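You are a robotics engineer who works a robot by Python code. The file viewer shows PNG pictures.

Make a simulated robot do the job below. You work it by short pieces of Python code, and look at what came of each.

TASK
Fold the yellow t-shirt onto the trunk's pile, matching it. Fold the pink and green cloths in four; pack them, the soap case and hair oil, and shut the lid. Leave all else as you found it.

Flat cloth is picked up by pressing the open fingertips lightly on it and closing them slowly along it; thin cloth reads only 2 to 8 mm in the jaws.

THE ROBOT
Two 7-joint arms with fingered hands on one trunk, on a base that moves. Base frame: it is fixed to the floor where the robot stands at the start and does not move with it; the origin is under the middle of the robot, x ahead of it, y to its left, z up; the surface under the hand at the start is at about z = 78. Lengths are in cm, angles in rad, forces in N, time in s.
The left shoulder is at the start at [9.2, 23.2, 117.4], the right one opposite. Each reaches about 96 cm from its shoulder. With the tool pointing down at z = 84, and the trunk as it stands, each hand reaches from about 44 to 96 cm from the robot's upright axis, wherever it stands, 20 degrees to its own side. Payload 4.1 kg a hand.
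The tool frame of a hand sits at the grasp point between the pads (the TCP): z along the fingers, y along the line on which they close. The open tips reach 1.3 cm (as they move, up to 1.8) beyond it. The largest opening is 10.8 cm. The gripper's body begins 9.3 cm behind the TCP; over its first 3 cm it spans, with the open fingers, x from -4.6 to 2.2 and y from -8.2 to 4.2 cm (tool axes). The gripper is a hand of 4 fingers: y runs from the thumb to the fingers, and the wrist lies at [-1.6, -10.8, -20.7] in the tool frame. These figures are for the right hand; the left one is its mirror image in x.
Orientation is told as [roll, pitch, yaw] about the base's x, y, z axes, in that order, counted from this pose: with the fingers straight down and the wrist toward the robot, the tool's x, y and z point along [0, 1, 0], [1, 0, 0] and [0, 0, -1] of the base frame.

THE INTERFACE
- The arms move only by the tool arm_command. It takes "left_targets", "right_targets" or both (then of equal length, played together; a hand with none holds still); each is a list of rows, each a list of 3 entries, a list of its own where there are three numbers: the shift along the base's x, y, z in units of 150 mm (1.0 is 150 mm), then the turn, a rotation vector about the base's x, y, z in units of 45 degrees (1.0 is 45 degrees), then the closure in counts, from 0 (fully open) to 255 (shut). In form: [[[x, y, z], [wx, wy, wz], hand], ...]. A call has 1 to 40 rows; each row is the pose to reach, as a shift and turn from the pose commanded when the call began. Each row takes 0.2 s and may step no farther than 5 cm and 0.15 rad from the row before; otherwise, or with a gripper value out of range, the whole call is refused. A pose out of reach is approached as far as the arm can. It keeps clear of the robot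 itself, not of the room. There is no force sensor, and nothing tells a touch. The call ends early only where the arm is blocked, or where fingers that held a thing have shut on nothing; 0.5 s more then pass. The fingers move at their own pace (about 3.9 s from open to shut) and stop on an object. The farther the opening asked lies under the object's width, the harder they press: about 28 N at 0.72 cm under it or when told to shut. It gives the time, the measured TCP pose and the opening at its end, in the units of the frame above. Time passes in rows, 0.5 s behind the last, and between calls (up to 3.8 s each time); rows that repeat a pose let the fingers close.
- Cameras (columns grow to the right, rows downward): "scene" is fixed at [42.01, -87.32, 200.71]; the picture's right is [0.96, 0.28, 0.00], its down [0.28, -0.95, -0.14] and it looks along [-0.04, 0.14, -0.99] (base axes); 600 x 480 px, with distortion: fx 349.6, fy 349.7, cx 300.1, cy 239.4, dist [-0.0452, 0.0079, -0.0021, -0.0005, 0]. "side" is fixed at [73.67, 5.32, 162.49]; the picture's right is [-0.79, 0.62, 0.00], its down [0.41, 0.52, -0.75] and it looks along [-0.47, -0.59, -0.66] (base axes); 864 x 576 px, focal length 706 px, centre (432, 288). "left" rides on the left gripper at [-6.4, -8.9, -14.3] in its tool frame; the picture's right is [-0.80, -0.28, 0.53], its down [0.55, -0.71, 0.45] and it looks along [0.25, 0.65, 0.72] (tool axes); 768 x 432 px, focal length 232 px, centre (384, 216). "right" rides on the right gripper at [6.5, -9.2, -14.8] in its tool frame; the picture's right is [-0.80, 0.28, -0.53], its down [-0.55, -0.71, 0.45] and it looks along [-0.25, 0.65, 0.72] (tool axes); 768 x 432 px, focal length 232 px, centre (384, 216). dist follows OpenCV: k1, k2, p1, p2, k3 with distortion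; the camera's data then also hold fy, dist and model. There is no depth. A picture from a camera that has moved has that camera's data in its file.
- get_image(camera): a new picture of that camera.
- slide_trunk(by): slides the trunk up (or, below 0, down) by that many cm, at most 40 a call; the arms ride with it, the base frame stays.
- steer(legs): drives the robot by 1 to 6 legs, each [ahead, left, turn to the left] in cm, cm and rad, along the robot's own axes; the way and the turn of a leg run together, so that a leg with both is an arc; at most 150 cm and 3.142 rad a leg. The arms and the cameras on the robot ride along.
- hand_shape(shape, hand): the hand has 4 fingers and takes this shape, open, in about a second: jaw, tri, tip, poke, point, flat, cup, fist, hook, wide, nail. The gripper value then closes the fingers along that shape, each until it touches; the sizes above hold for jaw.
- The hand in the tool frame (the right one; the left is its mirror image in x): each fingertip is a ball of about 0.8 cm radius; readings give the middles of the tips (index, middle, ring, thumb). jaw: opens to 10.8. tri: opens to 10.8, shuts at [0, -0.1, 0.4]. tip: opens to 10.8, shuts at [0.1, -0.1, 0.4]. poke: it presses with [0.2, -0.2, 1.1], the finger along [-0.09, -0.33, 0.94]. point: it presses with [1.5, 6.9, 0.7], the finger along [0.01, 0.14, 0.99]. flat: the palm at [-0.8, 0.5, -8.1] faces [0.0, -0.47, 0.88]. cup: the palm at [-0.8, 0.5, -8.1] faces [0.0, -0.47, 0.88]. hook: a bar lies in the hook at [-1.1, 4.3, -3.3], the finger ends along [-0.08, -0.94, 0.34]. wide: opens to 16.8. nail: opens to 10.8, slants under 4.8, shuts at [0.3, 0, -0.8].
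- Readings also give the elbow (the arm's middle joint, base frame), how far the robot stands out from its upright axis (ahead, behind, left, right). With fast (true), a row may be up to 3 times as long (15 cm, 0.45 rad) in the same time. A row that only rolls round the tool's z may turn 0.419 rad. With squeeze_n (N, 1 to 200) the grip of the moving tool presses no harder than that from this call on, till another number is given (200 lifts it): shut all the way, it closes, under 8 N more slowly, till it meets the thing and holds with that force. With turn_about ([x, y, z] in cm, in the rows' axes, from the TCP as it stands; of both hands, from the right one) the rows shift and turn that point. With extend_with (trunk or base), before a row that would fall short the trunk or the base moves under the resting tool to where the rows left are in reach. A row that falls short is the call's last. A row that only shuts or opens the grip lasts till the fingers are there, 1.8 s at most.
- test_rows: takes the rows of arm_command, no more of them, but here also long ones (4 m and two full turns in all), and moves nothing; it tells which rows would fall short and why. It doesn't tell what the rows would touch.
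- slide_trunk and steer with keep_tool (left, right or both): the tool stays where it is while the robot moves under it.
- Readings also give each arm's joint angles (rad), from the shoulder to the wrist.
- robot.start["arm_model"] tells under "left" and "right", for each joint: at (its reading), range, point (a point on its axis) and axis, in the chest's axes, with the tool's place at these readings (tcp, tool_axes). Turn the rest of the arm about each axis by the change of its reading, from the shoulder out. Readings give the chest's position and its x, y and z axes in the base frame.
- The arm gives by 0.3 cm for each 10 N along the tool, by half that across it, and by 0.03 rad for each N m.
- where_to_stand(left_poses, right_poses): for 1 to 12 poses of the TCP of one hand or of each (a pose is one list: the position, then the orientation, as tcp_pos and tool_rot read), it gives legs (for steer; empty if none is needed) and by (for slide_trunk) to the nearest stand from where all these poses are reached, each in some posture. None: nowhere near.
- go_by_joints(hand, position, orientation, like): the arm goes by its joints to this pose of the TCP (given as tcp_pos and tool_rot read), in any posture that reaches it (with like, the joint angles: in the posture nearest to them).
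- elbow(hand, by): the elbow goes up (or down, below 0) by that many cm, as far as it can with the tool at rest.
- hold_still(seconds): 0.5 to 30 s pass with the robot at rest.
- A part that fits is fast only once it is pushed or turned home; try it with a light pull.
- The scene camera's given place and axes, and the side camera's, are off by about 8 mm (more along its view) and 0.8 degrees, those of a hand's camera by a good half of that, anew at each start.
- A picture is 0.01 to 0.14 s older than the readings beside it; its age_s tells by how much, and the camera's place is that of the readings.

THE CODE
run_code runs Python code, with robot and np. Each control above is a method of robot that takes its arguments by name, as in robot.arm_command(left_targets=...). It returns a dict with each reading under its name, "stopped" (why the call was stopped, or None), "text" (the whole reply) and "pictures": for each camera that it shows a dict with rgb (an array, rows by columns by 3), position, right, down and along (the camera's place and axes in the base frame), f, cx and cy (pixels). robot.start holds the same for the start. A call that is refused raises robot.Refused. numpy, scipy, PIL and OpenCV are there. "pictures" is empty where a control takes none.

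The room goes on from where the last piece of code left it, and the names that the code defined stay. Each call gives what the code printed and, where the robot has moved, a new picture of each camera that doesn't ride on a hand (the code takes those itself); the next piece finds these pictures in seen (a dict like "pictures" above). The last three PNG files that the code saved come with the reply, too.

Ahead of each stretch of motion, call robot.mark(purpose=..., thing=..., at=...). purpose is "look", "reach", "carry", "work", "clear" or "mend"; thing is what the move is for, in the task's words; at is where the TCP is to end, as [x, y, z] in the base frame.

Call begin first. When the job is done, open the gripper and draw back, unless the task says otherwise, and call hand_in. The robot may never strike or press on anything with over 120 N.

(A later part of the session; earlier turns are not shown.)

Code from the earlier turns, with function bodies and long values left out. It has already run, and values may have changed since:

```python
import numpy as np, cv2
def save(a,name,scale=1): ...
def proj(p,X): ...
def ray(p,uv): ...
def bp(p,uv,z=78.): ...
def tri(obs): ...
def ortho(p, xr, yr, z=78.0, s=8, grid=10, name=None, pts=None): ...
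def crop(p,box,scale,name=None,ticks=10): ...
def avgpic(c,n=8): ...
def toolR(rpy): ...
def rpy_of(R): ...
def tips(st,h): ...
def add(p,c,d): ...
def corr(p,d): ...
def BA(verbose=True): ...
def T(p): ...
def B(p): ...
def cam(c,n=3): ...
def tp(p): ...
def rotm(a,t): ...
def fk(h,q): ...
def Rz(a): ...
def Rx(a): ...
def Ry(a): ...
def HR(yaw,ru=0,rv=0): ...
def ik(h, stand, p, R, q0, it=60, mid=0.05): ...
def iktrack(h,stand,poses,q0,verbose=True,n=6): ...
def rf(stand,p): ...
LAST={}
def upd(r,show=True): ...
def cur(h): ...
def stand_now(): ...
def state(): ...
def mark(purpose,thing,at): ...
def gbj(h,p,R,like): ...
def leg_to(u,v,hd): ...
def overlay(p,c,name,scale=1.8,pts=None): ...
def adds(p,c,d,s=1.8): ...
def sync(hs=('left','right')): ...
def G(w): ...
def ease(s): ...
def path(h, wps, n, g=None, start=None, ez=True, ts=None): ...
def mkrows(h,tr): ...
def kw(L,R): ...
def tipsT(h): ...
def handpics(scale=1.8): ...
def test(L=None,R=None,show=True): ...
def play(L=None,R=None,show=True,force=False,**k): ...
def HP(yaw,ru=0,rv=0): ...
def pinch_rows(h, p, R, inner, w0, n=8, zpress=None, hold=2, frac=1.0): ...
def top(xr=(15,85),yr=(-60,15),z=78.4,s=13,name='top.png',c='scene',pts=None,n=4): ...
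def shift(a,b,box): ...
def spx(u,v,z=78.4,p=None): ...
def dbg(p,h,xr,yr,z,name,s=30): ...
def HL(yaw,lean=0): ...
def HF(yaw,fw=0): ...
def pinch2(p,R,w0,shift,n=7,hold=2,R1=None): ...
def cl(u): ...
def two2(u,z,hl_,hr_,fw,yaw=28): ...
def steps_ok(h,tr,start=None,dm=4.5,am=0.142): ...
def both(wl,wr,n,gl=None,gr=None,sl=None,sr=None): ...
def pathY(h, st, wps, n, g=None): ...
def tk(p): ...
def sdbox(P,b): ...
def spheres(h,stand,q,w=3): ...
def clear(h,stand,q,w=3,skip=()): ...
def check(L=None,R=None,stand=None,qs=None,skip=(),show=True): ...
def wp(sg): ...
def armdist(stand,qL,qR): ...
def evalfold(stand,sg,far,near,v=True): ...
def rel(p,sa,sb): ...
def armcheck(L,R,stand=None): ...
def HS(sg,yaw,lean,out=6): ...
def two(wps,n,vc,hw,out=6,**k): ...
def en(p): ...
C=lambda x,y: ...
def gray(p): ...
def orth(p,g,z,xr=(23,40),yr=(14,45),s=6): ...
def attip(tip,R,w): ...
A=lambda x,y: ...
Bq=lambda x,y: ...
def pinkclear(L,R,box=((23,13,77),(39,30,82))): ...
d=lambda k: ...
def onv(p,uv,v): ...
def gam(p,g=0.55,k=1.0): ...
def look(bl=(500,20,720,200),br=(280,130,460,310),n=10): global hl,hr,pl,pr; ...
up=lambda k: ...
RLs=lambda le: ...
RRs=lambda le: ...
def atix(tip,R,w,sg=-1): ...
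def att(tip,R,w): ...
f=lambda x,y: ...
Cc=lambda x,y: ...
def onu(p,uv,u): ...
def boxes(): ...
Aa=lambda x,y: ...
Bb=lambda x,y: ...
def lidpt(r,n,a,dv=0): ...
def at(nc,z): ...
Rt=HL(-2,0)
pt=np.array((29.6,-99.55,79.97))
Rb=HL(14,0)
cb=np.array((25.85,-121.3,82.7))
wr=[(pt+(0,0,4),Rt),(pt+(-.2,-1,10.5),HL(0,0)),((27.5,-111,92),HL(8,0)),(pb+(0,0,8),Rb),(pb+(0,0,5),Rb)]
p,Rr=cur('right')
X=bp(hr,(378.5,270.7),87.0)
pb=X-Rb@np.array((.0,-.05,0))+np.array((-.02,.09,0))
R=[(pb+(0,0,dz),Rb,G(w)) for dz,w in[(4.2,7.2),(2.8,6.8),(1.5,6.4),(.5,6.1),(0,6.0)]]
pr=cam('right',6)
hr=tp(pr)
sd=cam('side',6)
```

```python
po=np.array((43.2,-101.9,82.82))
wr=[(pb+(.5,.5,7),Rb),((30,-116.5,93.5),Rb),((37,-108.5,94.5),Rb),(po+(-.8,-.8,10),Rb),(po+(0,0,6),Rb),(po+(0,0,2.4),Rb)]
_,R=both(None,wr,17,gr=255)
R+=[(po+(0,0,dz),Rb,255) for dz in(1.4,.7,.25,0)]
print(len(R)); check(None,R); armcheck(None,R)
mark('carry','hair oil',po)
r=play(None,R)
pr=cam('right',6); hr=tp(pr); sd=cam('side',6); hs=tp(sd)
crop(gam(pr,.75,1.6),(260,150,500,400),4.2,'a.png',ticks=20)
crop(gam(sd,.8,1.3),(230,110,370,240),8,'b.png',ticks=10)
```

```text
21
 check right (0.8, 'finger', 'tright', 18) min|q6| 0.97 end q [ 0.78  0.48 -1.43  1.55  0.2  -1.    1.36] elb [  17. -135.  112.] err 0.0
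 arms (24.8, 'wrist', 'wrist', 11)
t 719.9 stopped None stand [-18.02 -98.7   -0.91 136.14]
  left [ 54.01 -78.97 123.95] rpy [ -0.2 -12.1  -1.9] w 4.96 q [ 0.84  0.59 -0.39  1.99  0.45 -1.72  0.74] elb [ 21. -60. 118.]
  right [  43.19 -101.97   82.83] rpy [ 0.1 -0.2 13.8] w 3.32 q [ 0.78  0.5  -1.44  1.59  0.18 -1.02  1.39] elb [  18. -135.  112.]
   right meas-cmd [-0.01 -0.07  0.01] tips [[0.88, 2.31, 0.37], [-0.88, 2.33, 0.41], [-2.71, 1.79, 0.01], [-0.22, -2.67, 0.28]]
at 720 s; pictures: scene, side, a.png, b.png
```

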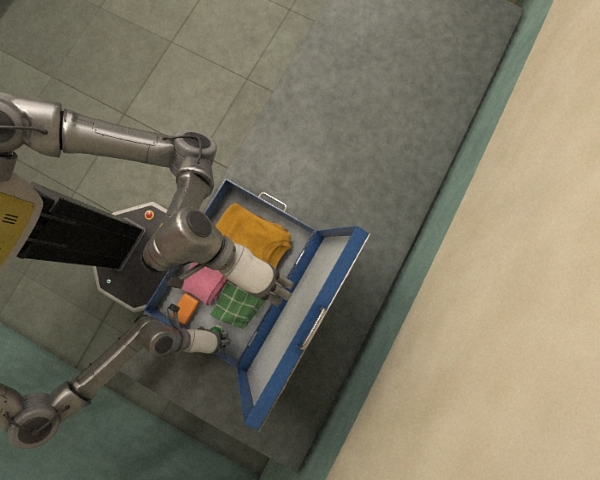

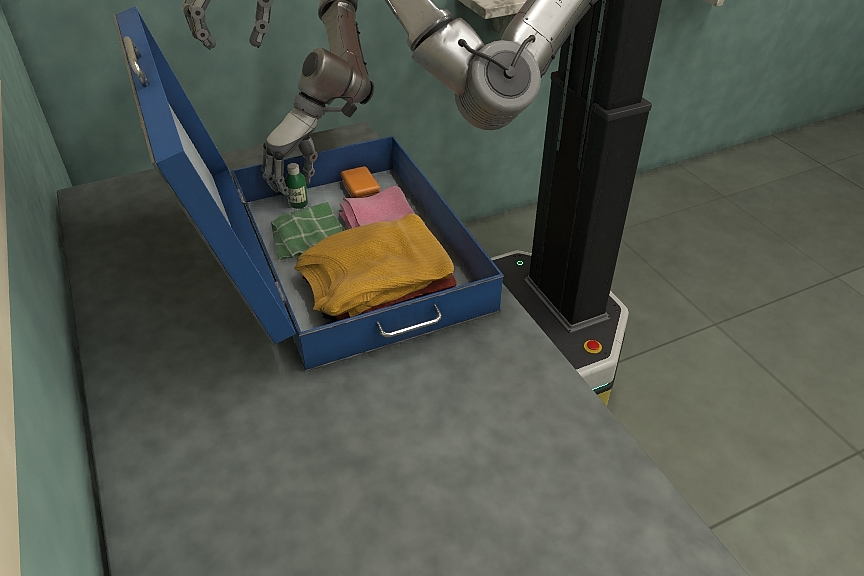

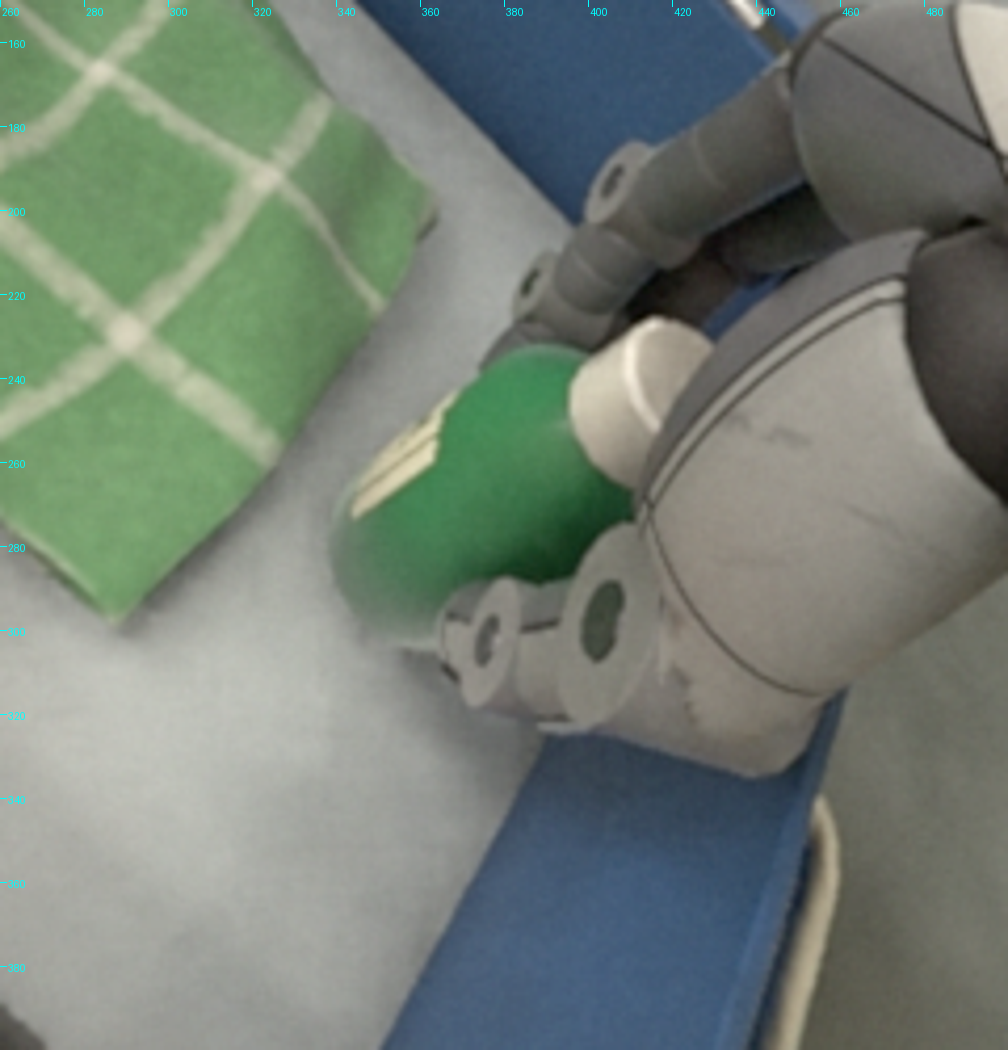

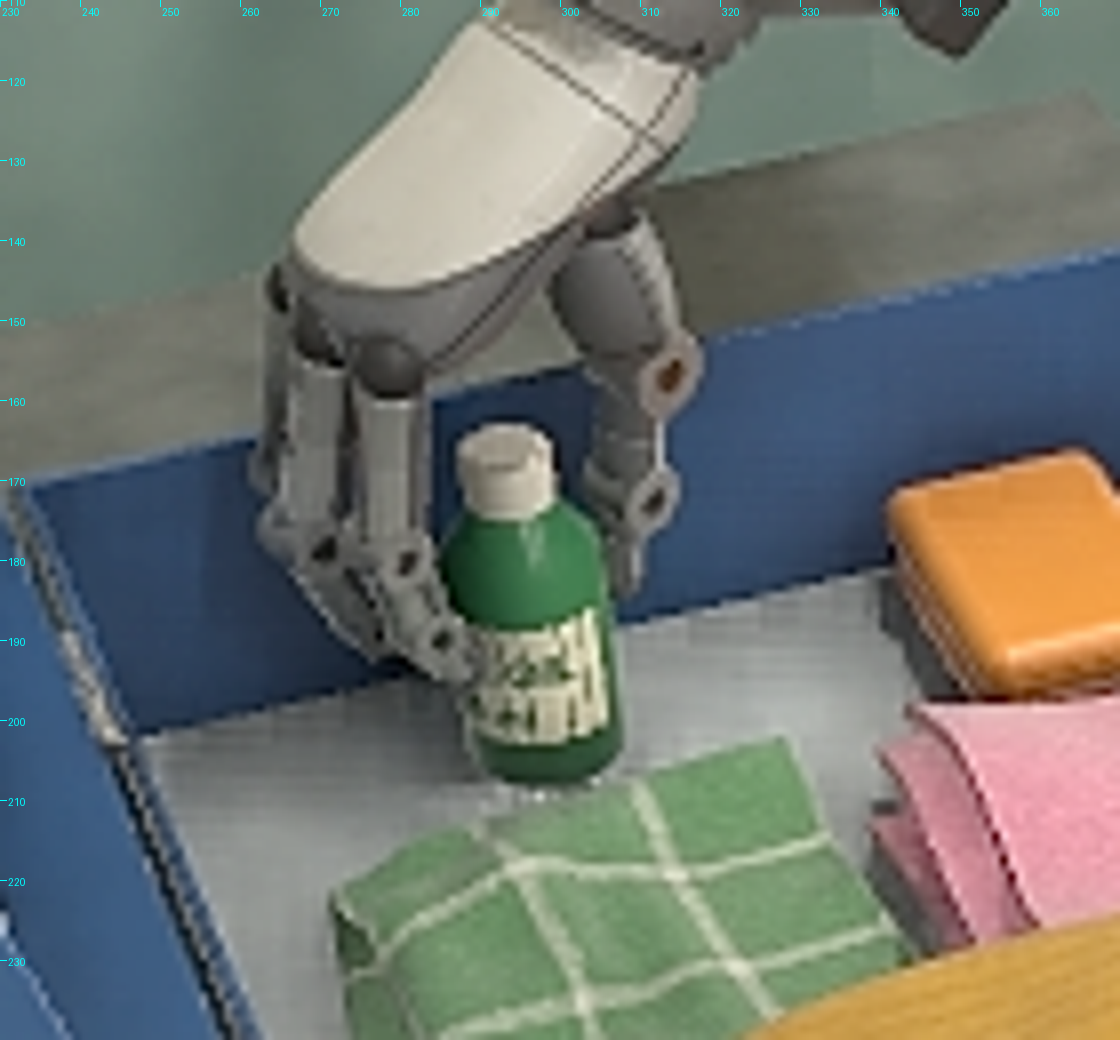

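```python
mark('clear','hair oil',(38,-122,96))
r=play(None,[(po+(0,0,-.12),Rb,255)]+[(po+(0,0,-.12),Rb,G(6.6))]*6,show=False); print(LAST['right_width'],cur('right')[0])
wr=[(po+(0,0,3),Rb),(po+(0,-.3,7.5),Rb),((41.5,-109,95),Rb),((38,-122,96),HL(12,0))]
_,R=both(None,wr,13,gr=G(6.6)); check(None,R)
r=play(None,R)
pl=cam('left',8); hl=tp(pl); pr=cam('right',8); hr=tp(pr); sd=cam('side',8); hs=tp(sd); sc=cam('scene',8); hc=tp(sc)
g_=gam(pl,.75,1.5); g_=g_['rgb'] if isinstance(g_,dict) else g_
crop(g_,(380,250,768,432),3.9,'a.png',ticks=20)
crop(gam(pr,.75,1.6),(0,0,440,300),3.2,'b.png',ticks=20)
crop(gam(sd,.8,1.3),(200,120,520,380),4,'c.png',ticks=20)
```

```text
6.72 [  43.23 -102.01   82.7 ]
 check right (1.5, 'thumb', 'tright', 0) min|q6| 1.01 end q [ 0.73  1.1  -1.31  2.13  0.34 -1.01  1.3 ] elb [  10. -154.  124.] err 0.0
t 726.3 stopped None stand [-18.02 -98.7   -0.91 136.16]
  left [ 54.01 -79.1  123.97] rpy [ -0.2 -12.1  -1.9] w 4.96 q [ 0.84  0.59 -0.39  1.99  0.44 -1.72  0.74] elb [ 21. -60. 118.]
  right [  38.03 -122.06   95.99] rpy [ 0.2 -0.1 12.1] w 6.72 q [ 0.72  1.12 -1.31  2.16  0.32 -1.01  1.32] elb [   9. -154.  124.]
   right meas-cmd [ 0.03 -0.06 -0.01] tips [[0.87, 3.96, 0.44], [-0.96, 4.06, 0.36], [-2.78, 4.18, 0.12], [-0.36, -4.1, 0.31]]
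at 726 s; pictures: scene, side, a.png, b.png, c.png
```

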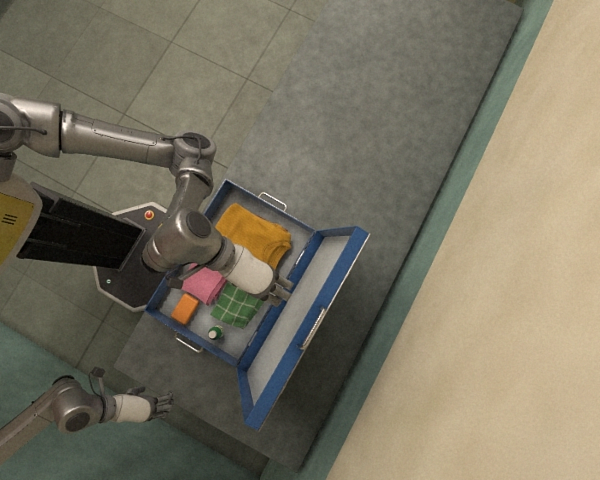

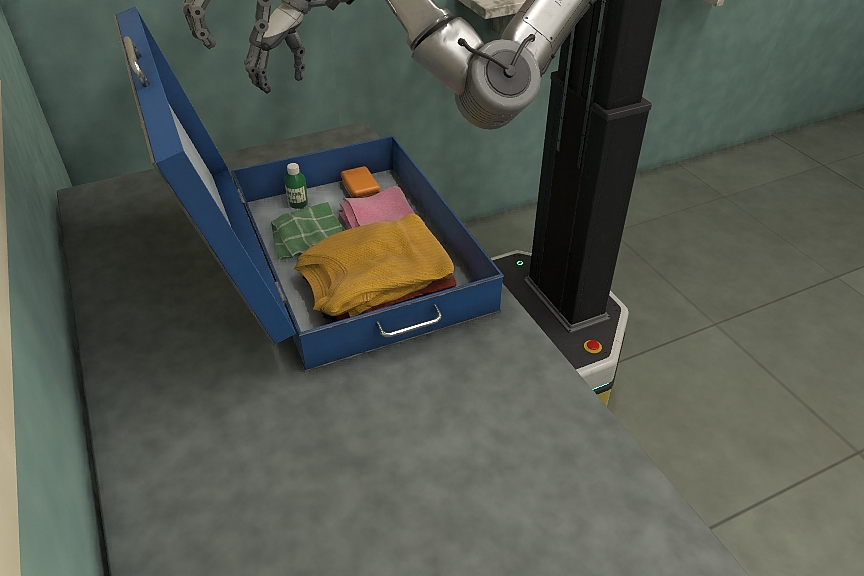

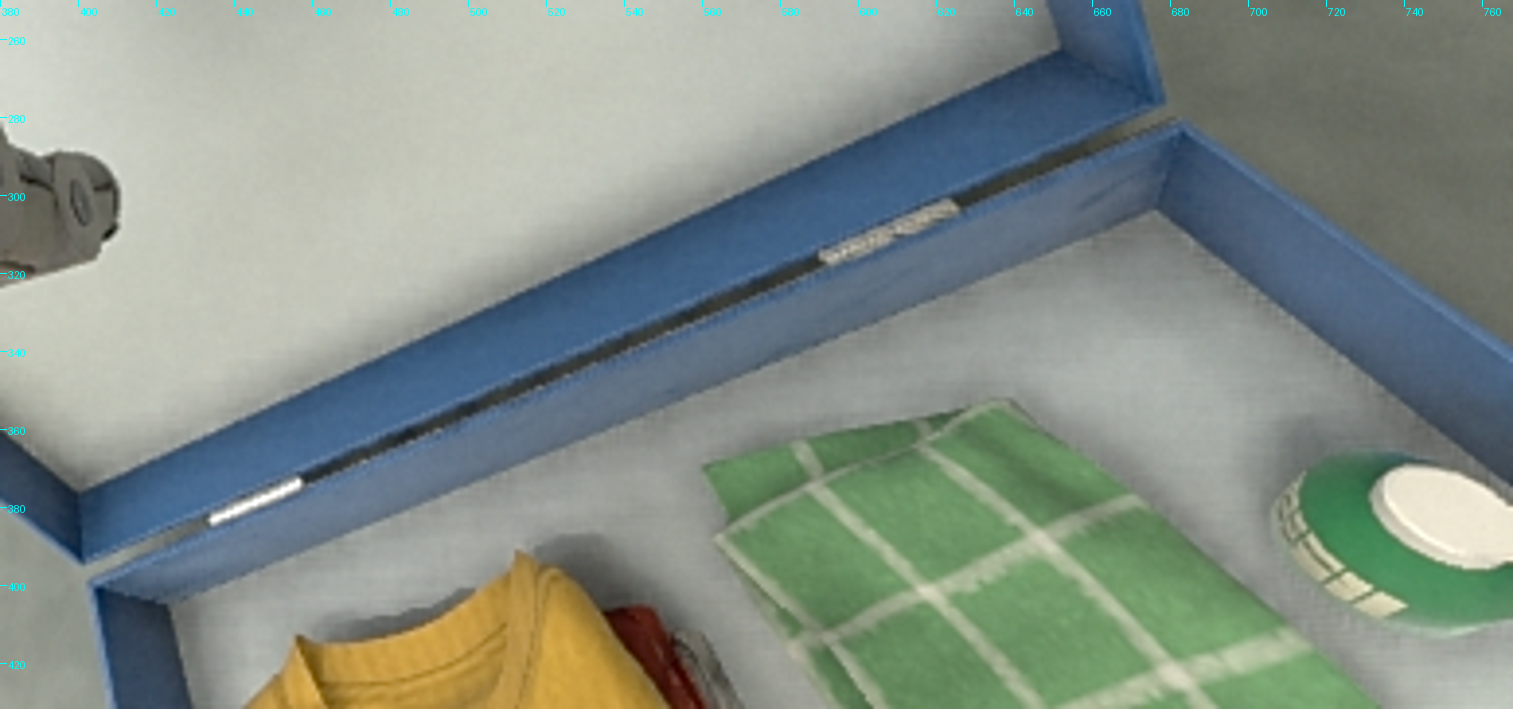

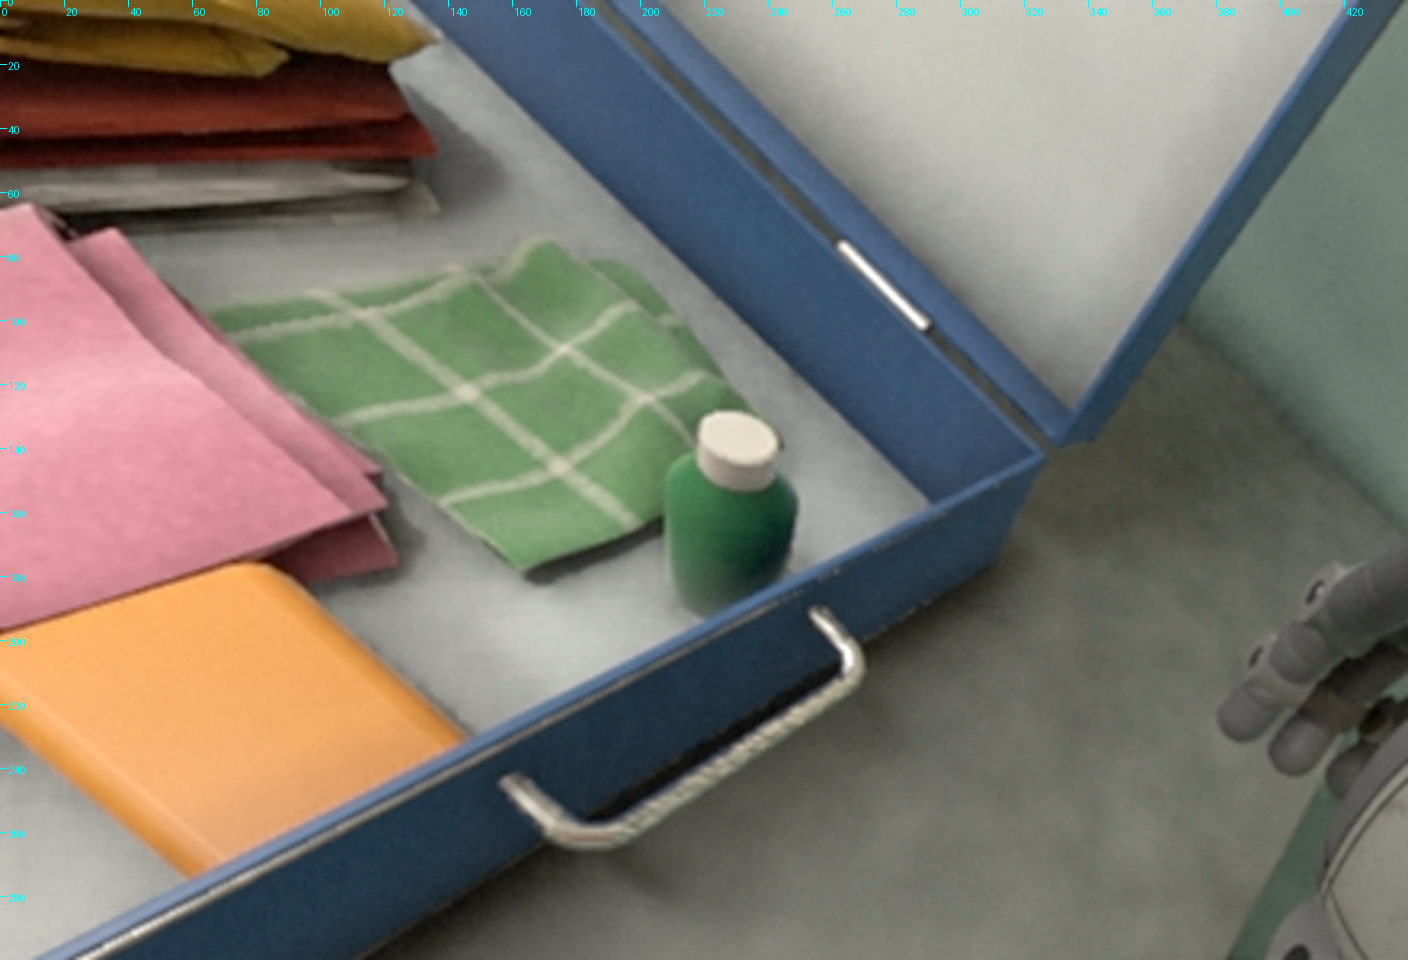

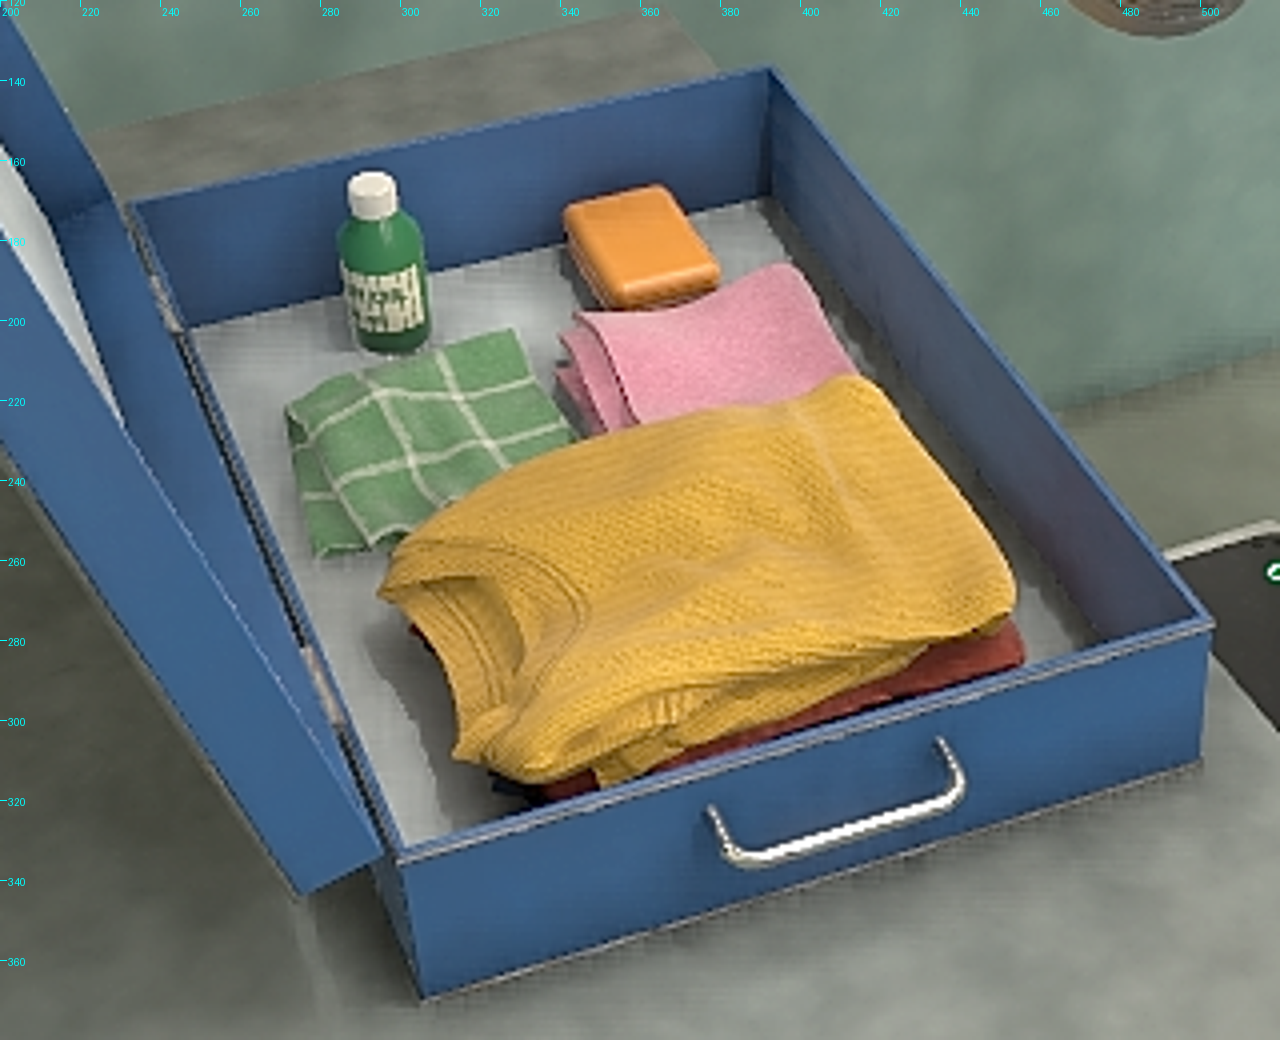

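```python
print('pin R left end',tri([(hl,(590.5,316.3)),(hr,(262.5,76)),(hs,(244.3,202.3))]))
print('pin R right end',tri([(hl,(625.5,302.3)),(hr,(289.5,102)),(hs,(238.5,188.5))]))
print('pin L left end',tri([(hl,(433.5,383.3)),(hs,(285,301))]))
print('pin L right end',tri([(hl,(457,373.5)),(hs,(276.8,281))]))
print('lid inner corner R',tri([(hl,(651.8,262.5)),(hr,(335.3,129)),(hs,(214.5,175.5))]))
print('lid rim corner R',tri([(hl,(678.5,276.3)),(hr,(330.5,139)),(hs,(228.8,169.5))]))
print('cap',tri([(hr,(230.7,135.8)),(hs,(293,166))]))
print('handle R foot',tri([(hl,(435.5,169)),(hs,(139,56)),(hc,(298.5,345.5))]))
print('handle L foot',tri([(hs,(145.8,84)),(hc,(321,306.5))]))
# bar line: planes through cameras
def plane(p,a,b):
    n=np.cross(ray(p,a),ray(p,b)); n/=np.linalg.norm(n); return n,n@p['position']
Pl=[plane(hl,(371,189),(415,156.5)),plane(hc,(323.5,312),(305.3,344.5)),plane(hs,(127.3,41),(134.3,65))]
for v in(-78,-82,-86):
    A_=np.array([n[[0,2]] for n,d_ in Pl]); b_=np.array([d_-n[1]*v for n,d_ in Pl])
    x,res,_,_=np.linalg.lstsq(A_,b_,rcond=None); print(v,x.round(2),(A_@x-b_).round(2))
print('lid top corners',tri([(hs,(135.5,6.5)),(hc,(255.5,428))]),tri([(hs,(158.5,166)),(hc,(358,227))]))
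crop(gam(pl,.75,1.5),(350,130,470,230),10,'a.png',ticks=10)
crop(gam(sc,.8,1.2),(225,215,385,440),5.5,'b.png',ticks=10)
```

```text
pin R left end (array([ 55.08, -94.29,  86.67]), [0.09913325250845927, 0.09758570545080733, 0.12416104369019156])
pin R right end (array([ 54.88, -99.52,  86.68]), [0.1061432703258079, 0.01729214053030414, 0.10211503159084265])
pin L left end (array([ 56.08, -64.19,  86.74]), [0.013105245934725307, 0.01310524593472169])
pin L right end (array([ 55.89, -69.44,  86.8 ]), [0.0433457084931059, 0.04334570849313101])
lid inner corner R (array([  58.01, -106.5 ,   86.65]), [0.2929236768810264, 0.29734114109760323, 0.13358246731276013])
lid rim corner R (array([  55.01, -107.32,   86.73]), [0.1070895879213944, 0.0911522121557686, 0.04593624202088715])
cap (array([  43.22, -101.79,   87.43]), [0.01923282820887009, 0.01923282820888228])
handle R foot (array([ 66.44, -87.15, 120.26]), [0.07243568736028656, 0.06469383675756779, 0.03334155284365758])
handle L foot (array([ 66.89, -77.09, 120.25]), [0.02133359821398729, 0.02133359821399008])
-78 [ 67.65 122.97] [-0.    0.04  0.03]
-82 [ 67.54 122.98] [-0.    0.03  0.03]
-86 [ 67.43 122.98] [-0.    0.03  0.03]
lid top corners (array([  65.29, -106.87,  120.8 ]), [1.23492760299028, 1.2349276029902705]) (array([ 67.41, -56.56, 119.13]), [1.366451981866499, 1.3664519818664405])
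at 726 s; pictures: a.png, b.png
```

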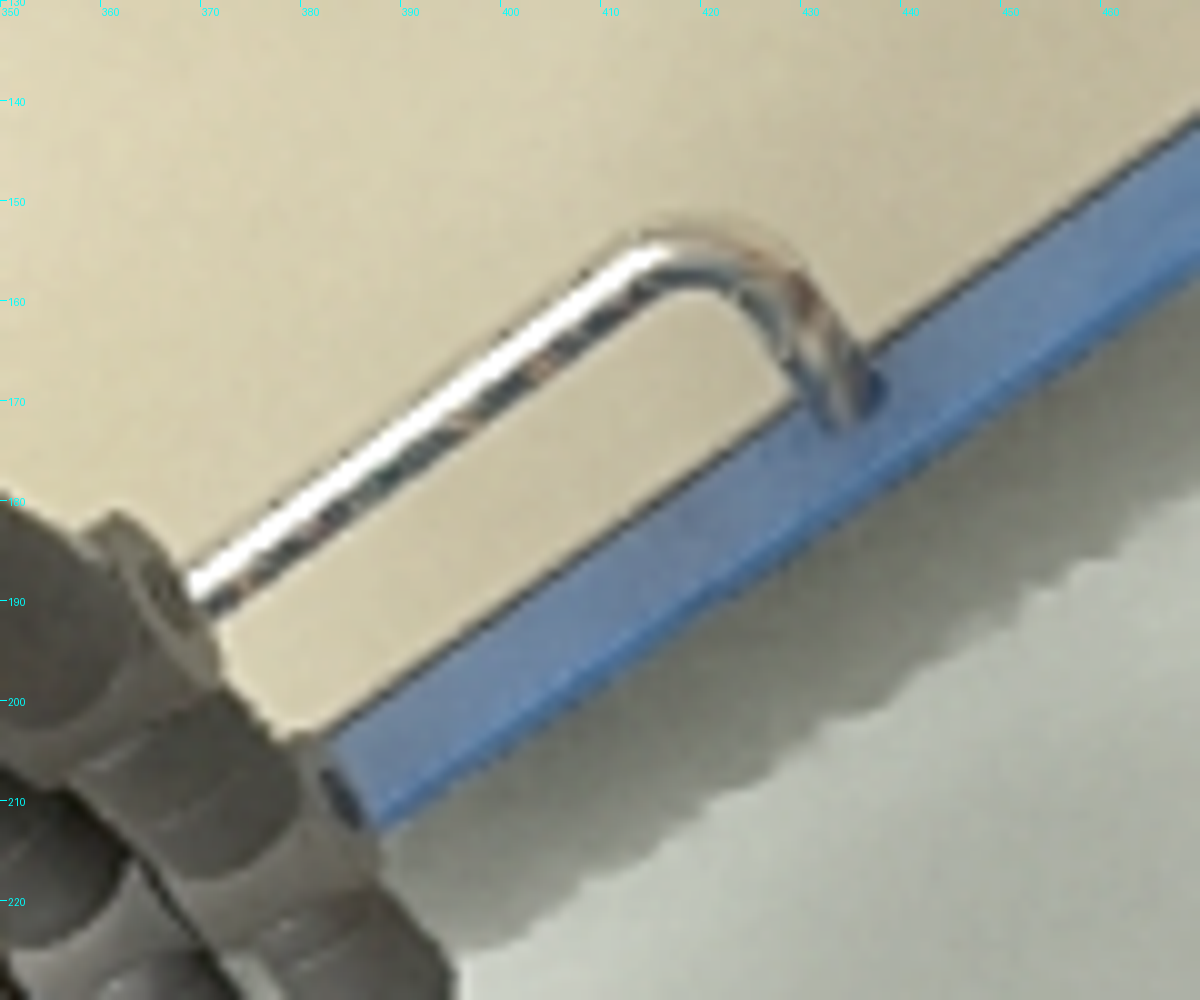

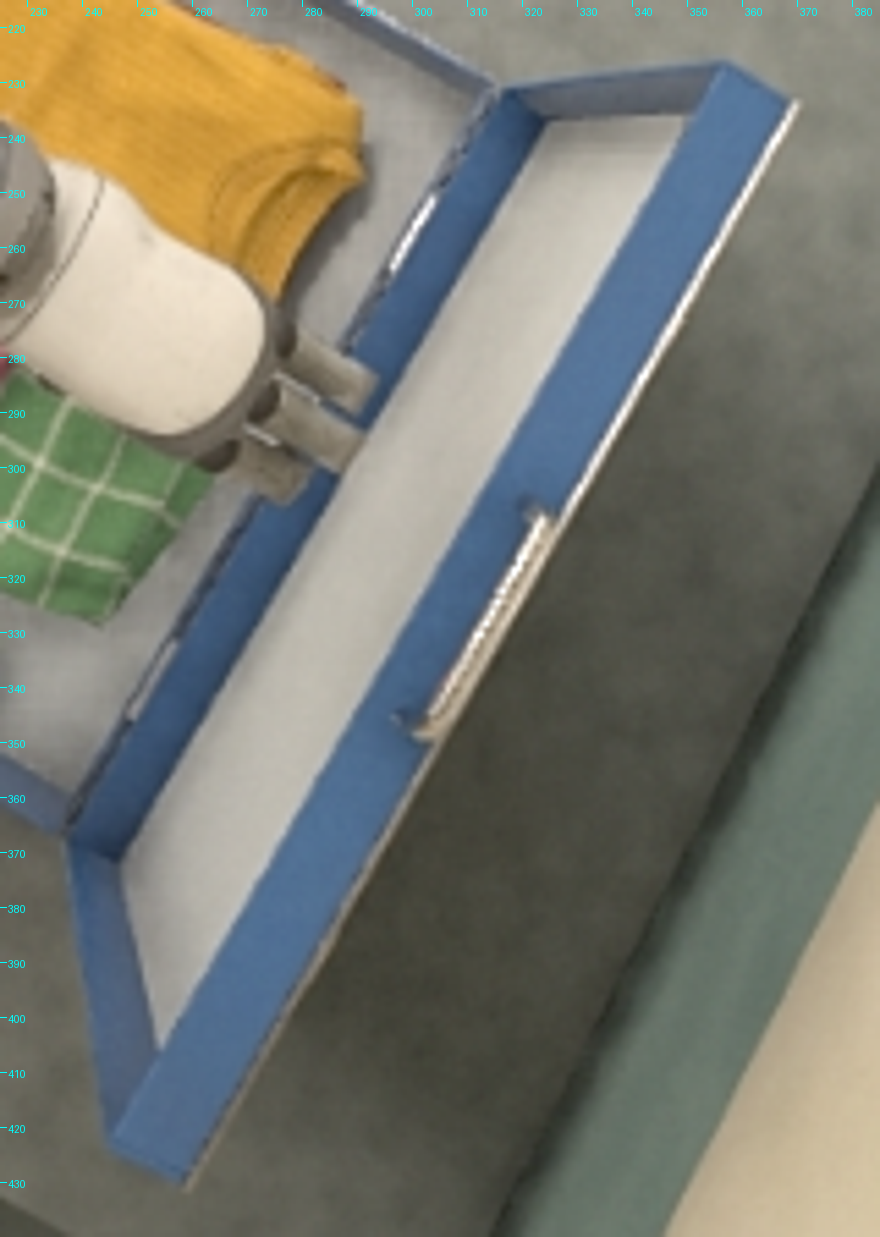

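```python
HG=np.array((55.48,-81.85,86.7)); YW=-1.9
def barpt(a,dv=0,r=38.19,n=2.0): return HG+Rz(YW)@Ry(a)@np.array((-r,dv,n))
print(barpt(105.4),barpt(0))
def leanof(a): return np.interp(a,[0,15,30,55,80,105.4],[52,46,38,26,15,8])
def lidpose(a,by=.1,bz=-1.15):
    Rr=HL(YW,leanof(a)); return barpt(a,.15)-Rr@np.array((.95,by,bz)),Rr
for u0 in(-23,-25.5,-28):
    st=(u0,-98.7,-.9,136.1); print(u0)
    o=iktrack('left',st,[lidpose(a) for a in(105.4,80,55,40,30,15,0)],LAST['left_joint angles'])
    print([clear('left',st,x[0],1,skip=('lid',)) for x in o][-2:], clear('right',st,np.array(LAST['right_joint angles']),6))
    print('wrist',o[-1][3][5].round(1),'shoulder',o[-1][3][1].round(1))
```

```text
[ 67.54 -82.25 122.99] [ 17.31 -80.58  88.7 ]
-23
left [ 67.58 -83.05 121.83] err 0.00 margin 0.77 q [ 1.24  0.41 -0.58  0.99  0.54 -1.24  0.56] elbow [ 24. -71. 129.]
left [ 50.99 -82.5  123.52] err 0.00 margin 0.40 q [ 0.89  0.58 -0.52  1.89  0.39 -1.61  0.82] elbow [ 17. -61. 119.]
left [ 35.61 -81.99 118.05] err 0.00 margin 0.09 q [ 0.53  0.66 -0.66  2.43  0.   -1.65  0.99] elbow [  6. -55. 111.]
left [ 28.04 -81.74 111.76] err 0.42 margin 0.02 q [ 0.11  0.49 -0.68  2.49 -0.44 -1.39  0.81] elbow [ -8. -59. 102.]
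left [ 24.03 -81.61 106.56] err 0.00 margin 0.09 q [-0.17  0.47 -0.71  2.42 -0.71 -1.05  0.91] elbow [-20. -60. 101.]
left [ 19.86 -81.47  97.65] err 0.00 margin 0.41 q [-0.48  0.38 -0.55  2.11 -1.36 -0.5   1.48] elbow [-32. -63. 103.]
left [ 18.13 -81.41  87.91] err 0.00 margin 0.76 q [-0.39  0.52 -0.67  1.75 -1.92 -0.72  2.24] elbow [-28. -58. 104.]
[(10.4, 'thumb', 'front'), (3.6, 'thumb', 'front')] (7.4, 'upper', 'shelf')
wrist [ -4.8 -79.   92.1] shoulder [-16.4 -75.2 136.3]
-25.5
left [ 67.58 -83.05 121.83] err 0.00 margin 0.73 q [ 1.33  0.36 -0.6   0.77  0.58 -1.13  0.49] elbow [ 22. -74. 132.]
left [ 50.99 -82.5  123.52] err 0.00 margin 0.45 q [ 0.93  0.56 -0.52  1.8   0.39 -1.56  0.79] elbow [ 15. -62. 120.]
left [ 35.61 -81.99 118.05] err 0.00 margin 0.16 q [ 0.55  0.64 -0.63  2.35  0.03 -1.6   0.96] elbow [  5. -56. 111.]
left [ 28.04 -81.74 111.76] err 0.00 margin 0.06 q [ 0.23  0.65 -0.77  2.45 -0.39 -1.41  1.02] elbow [ -6. -54. 106.]
left [ 24.03 -81.61 106.56] err 0.00 margin 0.13 q [-0.    0.64 -0.82  2.38 -0.7  -1.16  1.13] elbow [-15. -54. 104.]
left [ 19.86 -81.47  97.65] err 0.00 margin 0.42 q [-0.26  0.61 -0.78  2.09 -1.26 -0.81  1.59] elbow [-25. -55. 104.]
left [ 18.13 -81.41  87.91] err 0.00 margin 0.79 q [-0.23  0.61 -0.84  1.72 -1.72 -0.88  2.16] elbow [-25. -55. 104.]
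[(10.4, 'thumb', 'front'), (3.6, 'thumb', 'front')] (5.1, 'upper', 'shelf')
wrist [ -4.8 -79.   92.1] shoulder [-18.5 -75.1 136.2]
-28
left [ 67.58 -83.05 121.83] err 0.02 margin 0.33 q [ 1.53  0.31 -1.    0.36  1.02 -0.9   0.4 ] elbow [ 20. -79. 138.]
left [ 50.99 -82.5  123.52] err 0.00 margin 0.61 q [ 1.05  0.72 -0.75  1.73  0.54 -1.39  0.95] elbow [ 14. -58. 126.]
left [ 35.61 -81.99 118.05] err 0.00 margin 0.22 q [ 0.69  0.85 -0.82  2.3   0.11 -1.5   1.2 ] elbow [  5. -51. 118.]
left [ 28.04 -81.74 111.76] err 0.00 margin 0.11 q [ 0.42  0.84 -0.94  2.4  -0.34 -1.42  1.28] elbow [ -4. -50. 112.]
left [ 24.03 -81.61 106.56] err 0.00 margin 0.18 q [ 0.21  0.82 -1.    2.34 -0.66 -1.27  1.37] elbow [-11. -50. 109.]
left [ 19.86 -81.47  97.65] err 0.00 margin 0.44 q [-0.01  0.78 -1.02  2.07 -1.16 -1.05  1.72] elbow [-19. -50. 107.]
left [ 18.13 -81.41  87.91] err 0.00 margin 0.81 q [-0.04  0.7  -1.06  1.7  -1.53 -1.05  2.14] elbow [-20. -53. 105.]
[(10.4, 'thumb', 'front'), (3.6, 'thumb', 'front')] (2.8, 'elbow', 'shelf')
wrist [ -4.8 -79.   92.1] shoulder [-20.6 -75.1 136.1]
at 726 s; pictures: none, as the robot has not moved
```

```python
for prof in([54,58,57,52,38,20,10],[50,50,48,44,33,18,10],[52,40,26,18,12,10,10]):
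    def leanof(a,prof=prof): return np.interp(a,[0,15,30,40,55,80,105.4],prof)
    st=(-26,-96.5,-.9,136.1); print(prof)
    o=iktrack('left',st,[lidpose(a) for a in(105.4,80,55,47,40,30,22,15,7,0)],LAST['left_joint angles'])
print(clear('right',st,np.array(LAST['right_joint angles']),6))
print({k:v for k,v in LAST.items() if 'out' in k or 'chest' in k})
```

```text
[54, 58, 57, 52, 38, 20, 10]
left [ 67.62 -83.05 121.84] err 0.01 margin 0.72 q [ 1.34  0.33 -0.61  0.75  0.55 -1.09  0.53] elbow [ 21. -73. 132.]
left [ 51.09 -82.5  123.54] err 0.00 margin 0.51 q [ 0.91  0.53 -0.55  1.8   0.28 -1.5   0.82] elbow [ 15. -61. 119.]
left [ 35.83 -82.   118.16] err 0.00 margin 0.21 q [ 0.47  0.58 -0.7   2.3  -0.29 -1.42  0.98] elbow [  2. -56. 108.]
left [ 31.63 -81.86 115.12] err 0.00 margin 0.19 q [ 0.27  0.57 -0.76  2.32 -0.59 -1.24  1.05] elbow [ -5. -55. 105.]
left [ 28.34 -81.75 111.99] err 0.00 margin 0.24 q [ 0.09  0.56 -0.78  2.27 -0.89 -1.04  1.2 ] elbow [-12. -55. 103.]
left [ 24.31 -81.62 106.82] err 0.00 margin 0.37 q [-0.1   0.56 -0.78  2.15 -1.26 -0.86  1.51] elbow [-20. -54. 103.]
left [ 21.73 -81.53 102.16] err 0.00 margin 0.47 q [-0.17  0.59 -0.8   2.05 -1.47 -0.85  1.74] elbow [-23. -54. 103.]
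left [ 20.02 -81.47  97.82] err 0.00 margin 0.58 q [-0.19  0.61 -0.84  1.94 -1.61 -0.89  1.92] elbow [-23. -53. 104.]
left [ 18.71 -81.43  92.61] err 0.00 margin 0.70 q [-0.18  0.61 -0.89  1.81 -1.67 -0.93  2.05] elbow [-23. -53. 104.]
left [ 18.16 -81.41  87.94] err 0.00 margin 0.83 q [-0.16  0.6  -0.94  1.69 -1.7  -0.97  2.15] elbow [-22. -54. 103.]
[50, 50, 48, 44, 33, 18, 10]
left [ 67.62 -83.05 121.84] err 0.01 margin 0.72 q [ 1.34  0.33 -0.61  0.75  0.55 -1.09  0.53] elbow [ 21. -73. 132.]
left [ 51.05 -82.5  123.53] err 0.00 margin 0.48 q [ 0.93  0.53 -0.55  1.79  0.32 -1.52  0.81] elbow [ 15. -61. 120.]
left [ 35.74 -82.   118.11] err 0.00 margin 0.20 q [ 0.52  0.59 -0.69  2.32 -0.17 -1.51  0.97] elbow [  3. -56. 109.]
left [ 31.53 -81.86 115.04] err 0.00 margin 0.15 q [ 0.34  0.58 -0.76  2.37 -0.43 -1.38  1.01] elbow [ -3. -55. 106.]
left [ 28.23 -81.75 111.88] err 0.00 margin 0.17 q [ 0.16  0.58 -0.81  2.35 -0.68 -1.21  1.08] elbow [-10. -54. 104.]
left [ 24.18 -81.61 106.68] err 0.00 margin 0.26 q [-0.04  0.58 -0.83  2.25 -0.98 -1.    1.28] elbow [-18. -54. 103.]
left [ 21.62 -81.53 102.03] err 0.00 margin 0.37 q [-0.16  0.58 -0.83  2.15 -1.19 -0.9   1.47] elbow [-22. -54. 103.]
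left [ 19.92 -81.47  97.7 ] err 0.00 margin 0.49 q [-0.21  0.59 -0.83  2.03 -1.38 -0.85  1.69] elbow [-24. -54. 103.]
left [ 18.63 -81.43  92.52] err 0.00 margin 0.63 q [-0.21  0.6  -0.87  1.88 -1.53 -0.87  1.9 ] elbow [-24. -54. 103.]
left [ 18.1  -81.41  87.88] err 0.00 margin 0.78 q [-0.19  0.59 -0.91  1.74 -1.62 -0.91  2.06] elbow [-24. -54. 103.]
[52, 40, 26, 18, 12, 10, 10]
left [ 67.62 -83.05 121.84] err 0.01 margin 0.72 q [ 1.34  0.33 -0.61  0.75  0.55 -1.09  0.53] elbow [ 21. -73. 132.]
left [ 50.9  -82.5  123.51] err 0.00 margin 0.39 q [ 0.99  0.52 -0.53  1.72  0.45 -1.62  0.78] elbow [ 17. -62. 122.]
left [ 35.34 -81.98 117.98] err 0.00 margin 0.19 q [ 0.71  0.61 -0.61  2.28  0.32 -1.81  0.99] elbow [  9. -56. 114.]
left [ 31.09 -81.84 114.86] err 0.00 margin 0.10 q [ 0.6   0.67 -0.73  2.41  0.18 -1.77  1.08] elbow [  6. -54. 113.]
left [ 27.76 -81.73 111.66] err 0.00 margin 0.04 q [ 0.49  0.7  -0.84  2.47 -0.01 -1.72  1.12] elbow [  2. -52. 111.]
left [ 23.81 -81.6  106.45] err 0.00 margin 0.07 q [ 0.26  0.7  -0.97  2.45 -0.41 -1.5   1.17] elbow [ -7. -51. 107.]
left [ 21.36 -81.52 101.85] err 0.00 margin 0.19 q [ 0.07  0.71 -1.02  2.32 -0.75 -1.26  1.29] elbow [-14. -50. 105.]
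left [ 19.76 -81.47  97.57] err 0.00 margin 0.36 q [-0.06  0.7  -1.01  2.15 -1.04 -1.08  1.51] elbow [-19. -50. 105.]
left [ 18.58 -81.43  92.47] err 0.00 margin 0.58 q [-0.11  0.68 -1.01  1.93 -1.36 -1.    1.83] elbow [-21. -51. 105.]
left [ 18.13 -81.41  87.91] err 0.00 margin 0.80 q [-0.09  0.65 -1.05  1.71 -1.58 -1.05  2.1 ] elbow [-20. -52. 104.]
(4.8, 'elbow', 'shelf')
{'stands out': [77.0, 29.0, 48.0, 62.0], 'chest position': [-38.5, -92.66, 136.16], 'chest axes': [[0.9713, -0.2379, -0.004], [0.2379, 0.9713, 0.0006], [0.0037, -0.0015, 1.0]], 'right hand out of reach, approached as far as the arm can': 'row 4 (row 4: joint 4, 6 at its end (1 is at the shoulder); short by 1.0 cm and 0.0 rad)', "left joints allow a turn about the tool's z of": [3.84, -0.524], "right joints allow a turn about the tool's z of": [1.745, -0.873]}
at 726 s; pictures: none, as the robot has not moved
```

```python
def leanof(a): return np.interp(a,[0,15,30,40,55,80,105.4],[54,58,57,52,38,20,9])
p0,R0=lidpose(105.4)
mark('reach','lid',p0)
upd(robot.steer(legs=[leg_to(-25,-96,-.9)],keep_tool='left')); sync()
zt=R0@np.array((0,0,1.))
wl=[((59,-81,126.5),HL(YW,11)),(p0-zt*4.6+(-.8,0,0),R0),(p0-zt*3.4,R0)]
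L,_=both(wl,None,9,gl=G(2.8)); L=[(p,Rr,G(2.8)) for p,Rr,g in L]
check(L); 
r=play(L,None)
pl=cam('left',8); hl=tp(pl); sd=cam('side',8); hs=tp(sd); sc=cam('scene',8); hc=tp(sc)
crop(gam(pl,.75,1.5),(320,190,500,350),6.5,'a.png',ticks=10)
crop(gam(sd,.8,1.3),(90,0,220,120),9,'b.png',ticks=10)
```

```text
t 728.6 stopped None stand [-24.54 -96.13  -0.85 136.16]
  left [ 54.01 -79.2  123.91] rpy [ -0.1 -12.1  -1.9] w 4.96 q [ 0.96  0.52 -0.45  1.71  0.42 -1.58  0.7 ] elb [ 17. -61. 121.]
  right [  31.04 -119.43   95.94] rpy [ 0.2 -0.1 12.1] w 6.72 q [ 0.72  1.12 -1.31  2.16  0.32 -1.01  1.32] elb [   2. -151.  124.]
 check left (4.9, 'thumb', 'lid', 8) min|q6| 1.23 end q [ 1.33  0.36 -0.57  0.89  0.53 -1.23  0.55] elb [ 23. -71. 132.] err 0.0
t 731.5 stopped None stand [-24.53 -96.13  -0.85 136.16]
  left [ 66.93 -82.85 125.23] rpy [-0.1 -9.1 -2. ] w 2.69 q [ 1.31  0.37 -0.53  0.95  0.51 -1.27  0.55] elb [ 23. -70. 131.]
  right [  30.98 -119.44   95.98] rpy [ 0.2 -0.1 12.1] w 6.72 q [ 0.71  1.12 -1.31  2.17  0.32 -1.01  1.32] elb [   2. -151.  124.]
   left meas-cmd [-0.14  0.18  0.04] tips [[-0.79, 2.14, 0.35], [0.99, 2.11, 0.45], [2.86, 2.27, -0.05], [0.09, -2.36, 0.43]]
at 732 s; pictures: scene, side, a.png, b.png
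```

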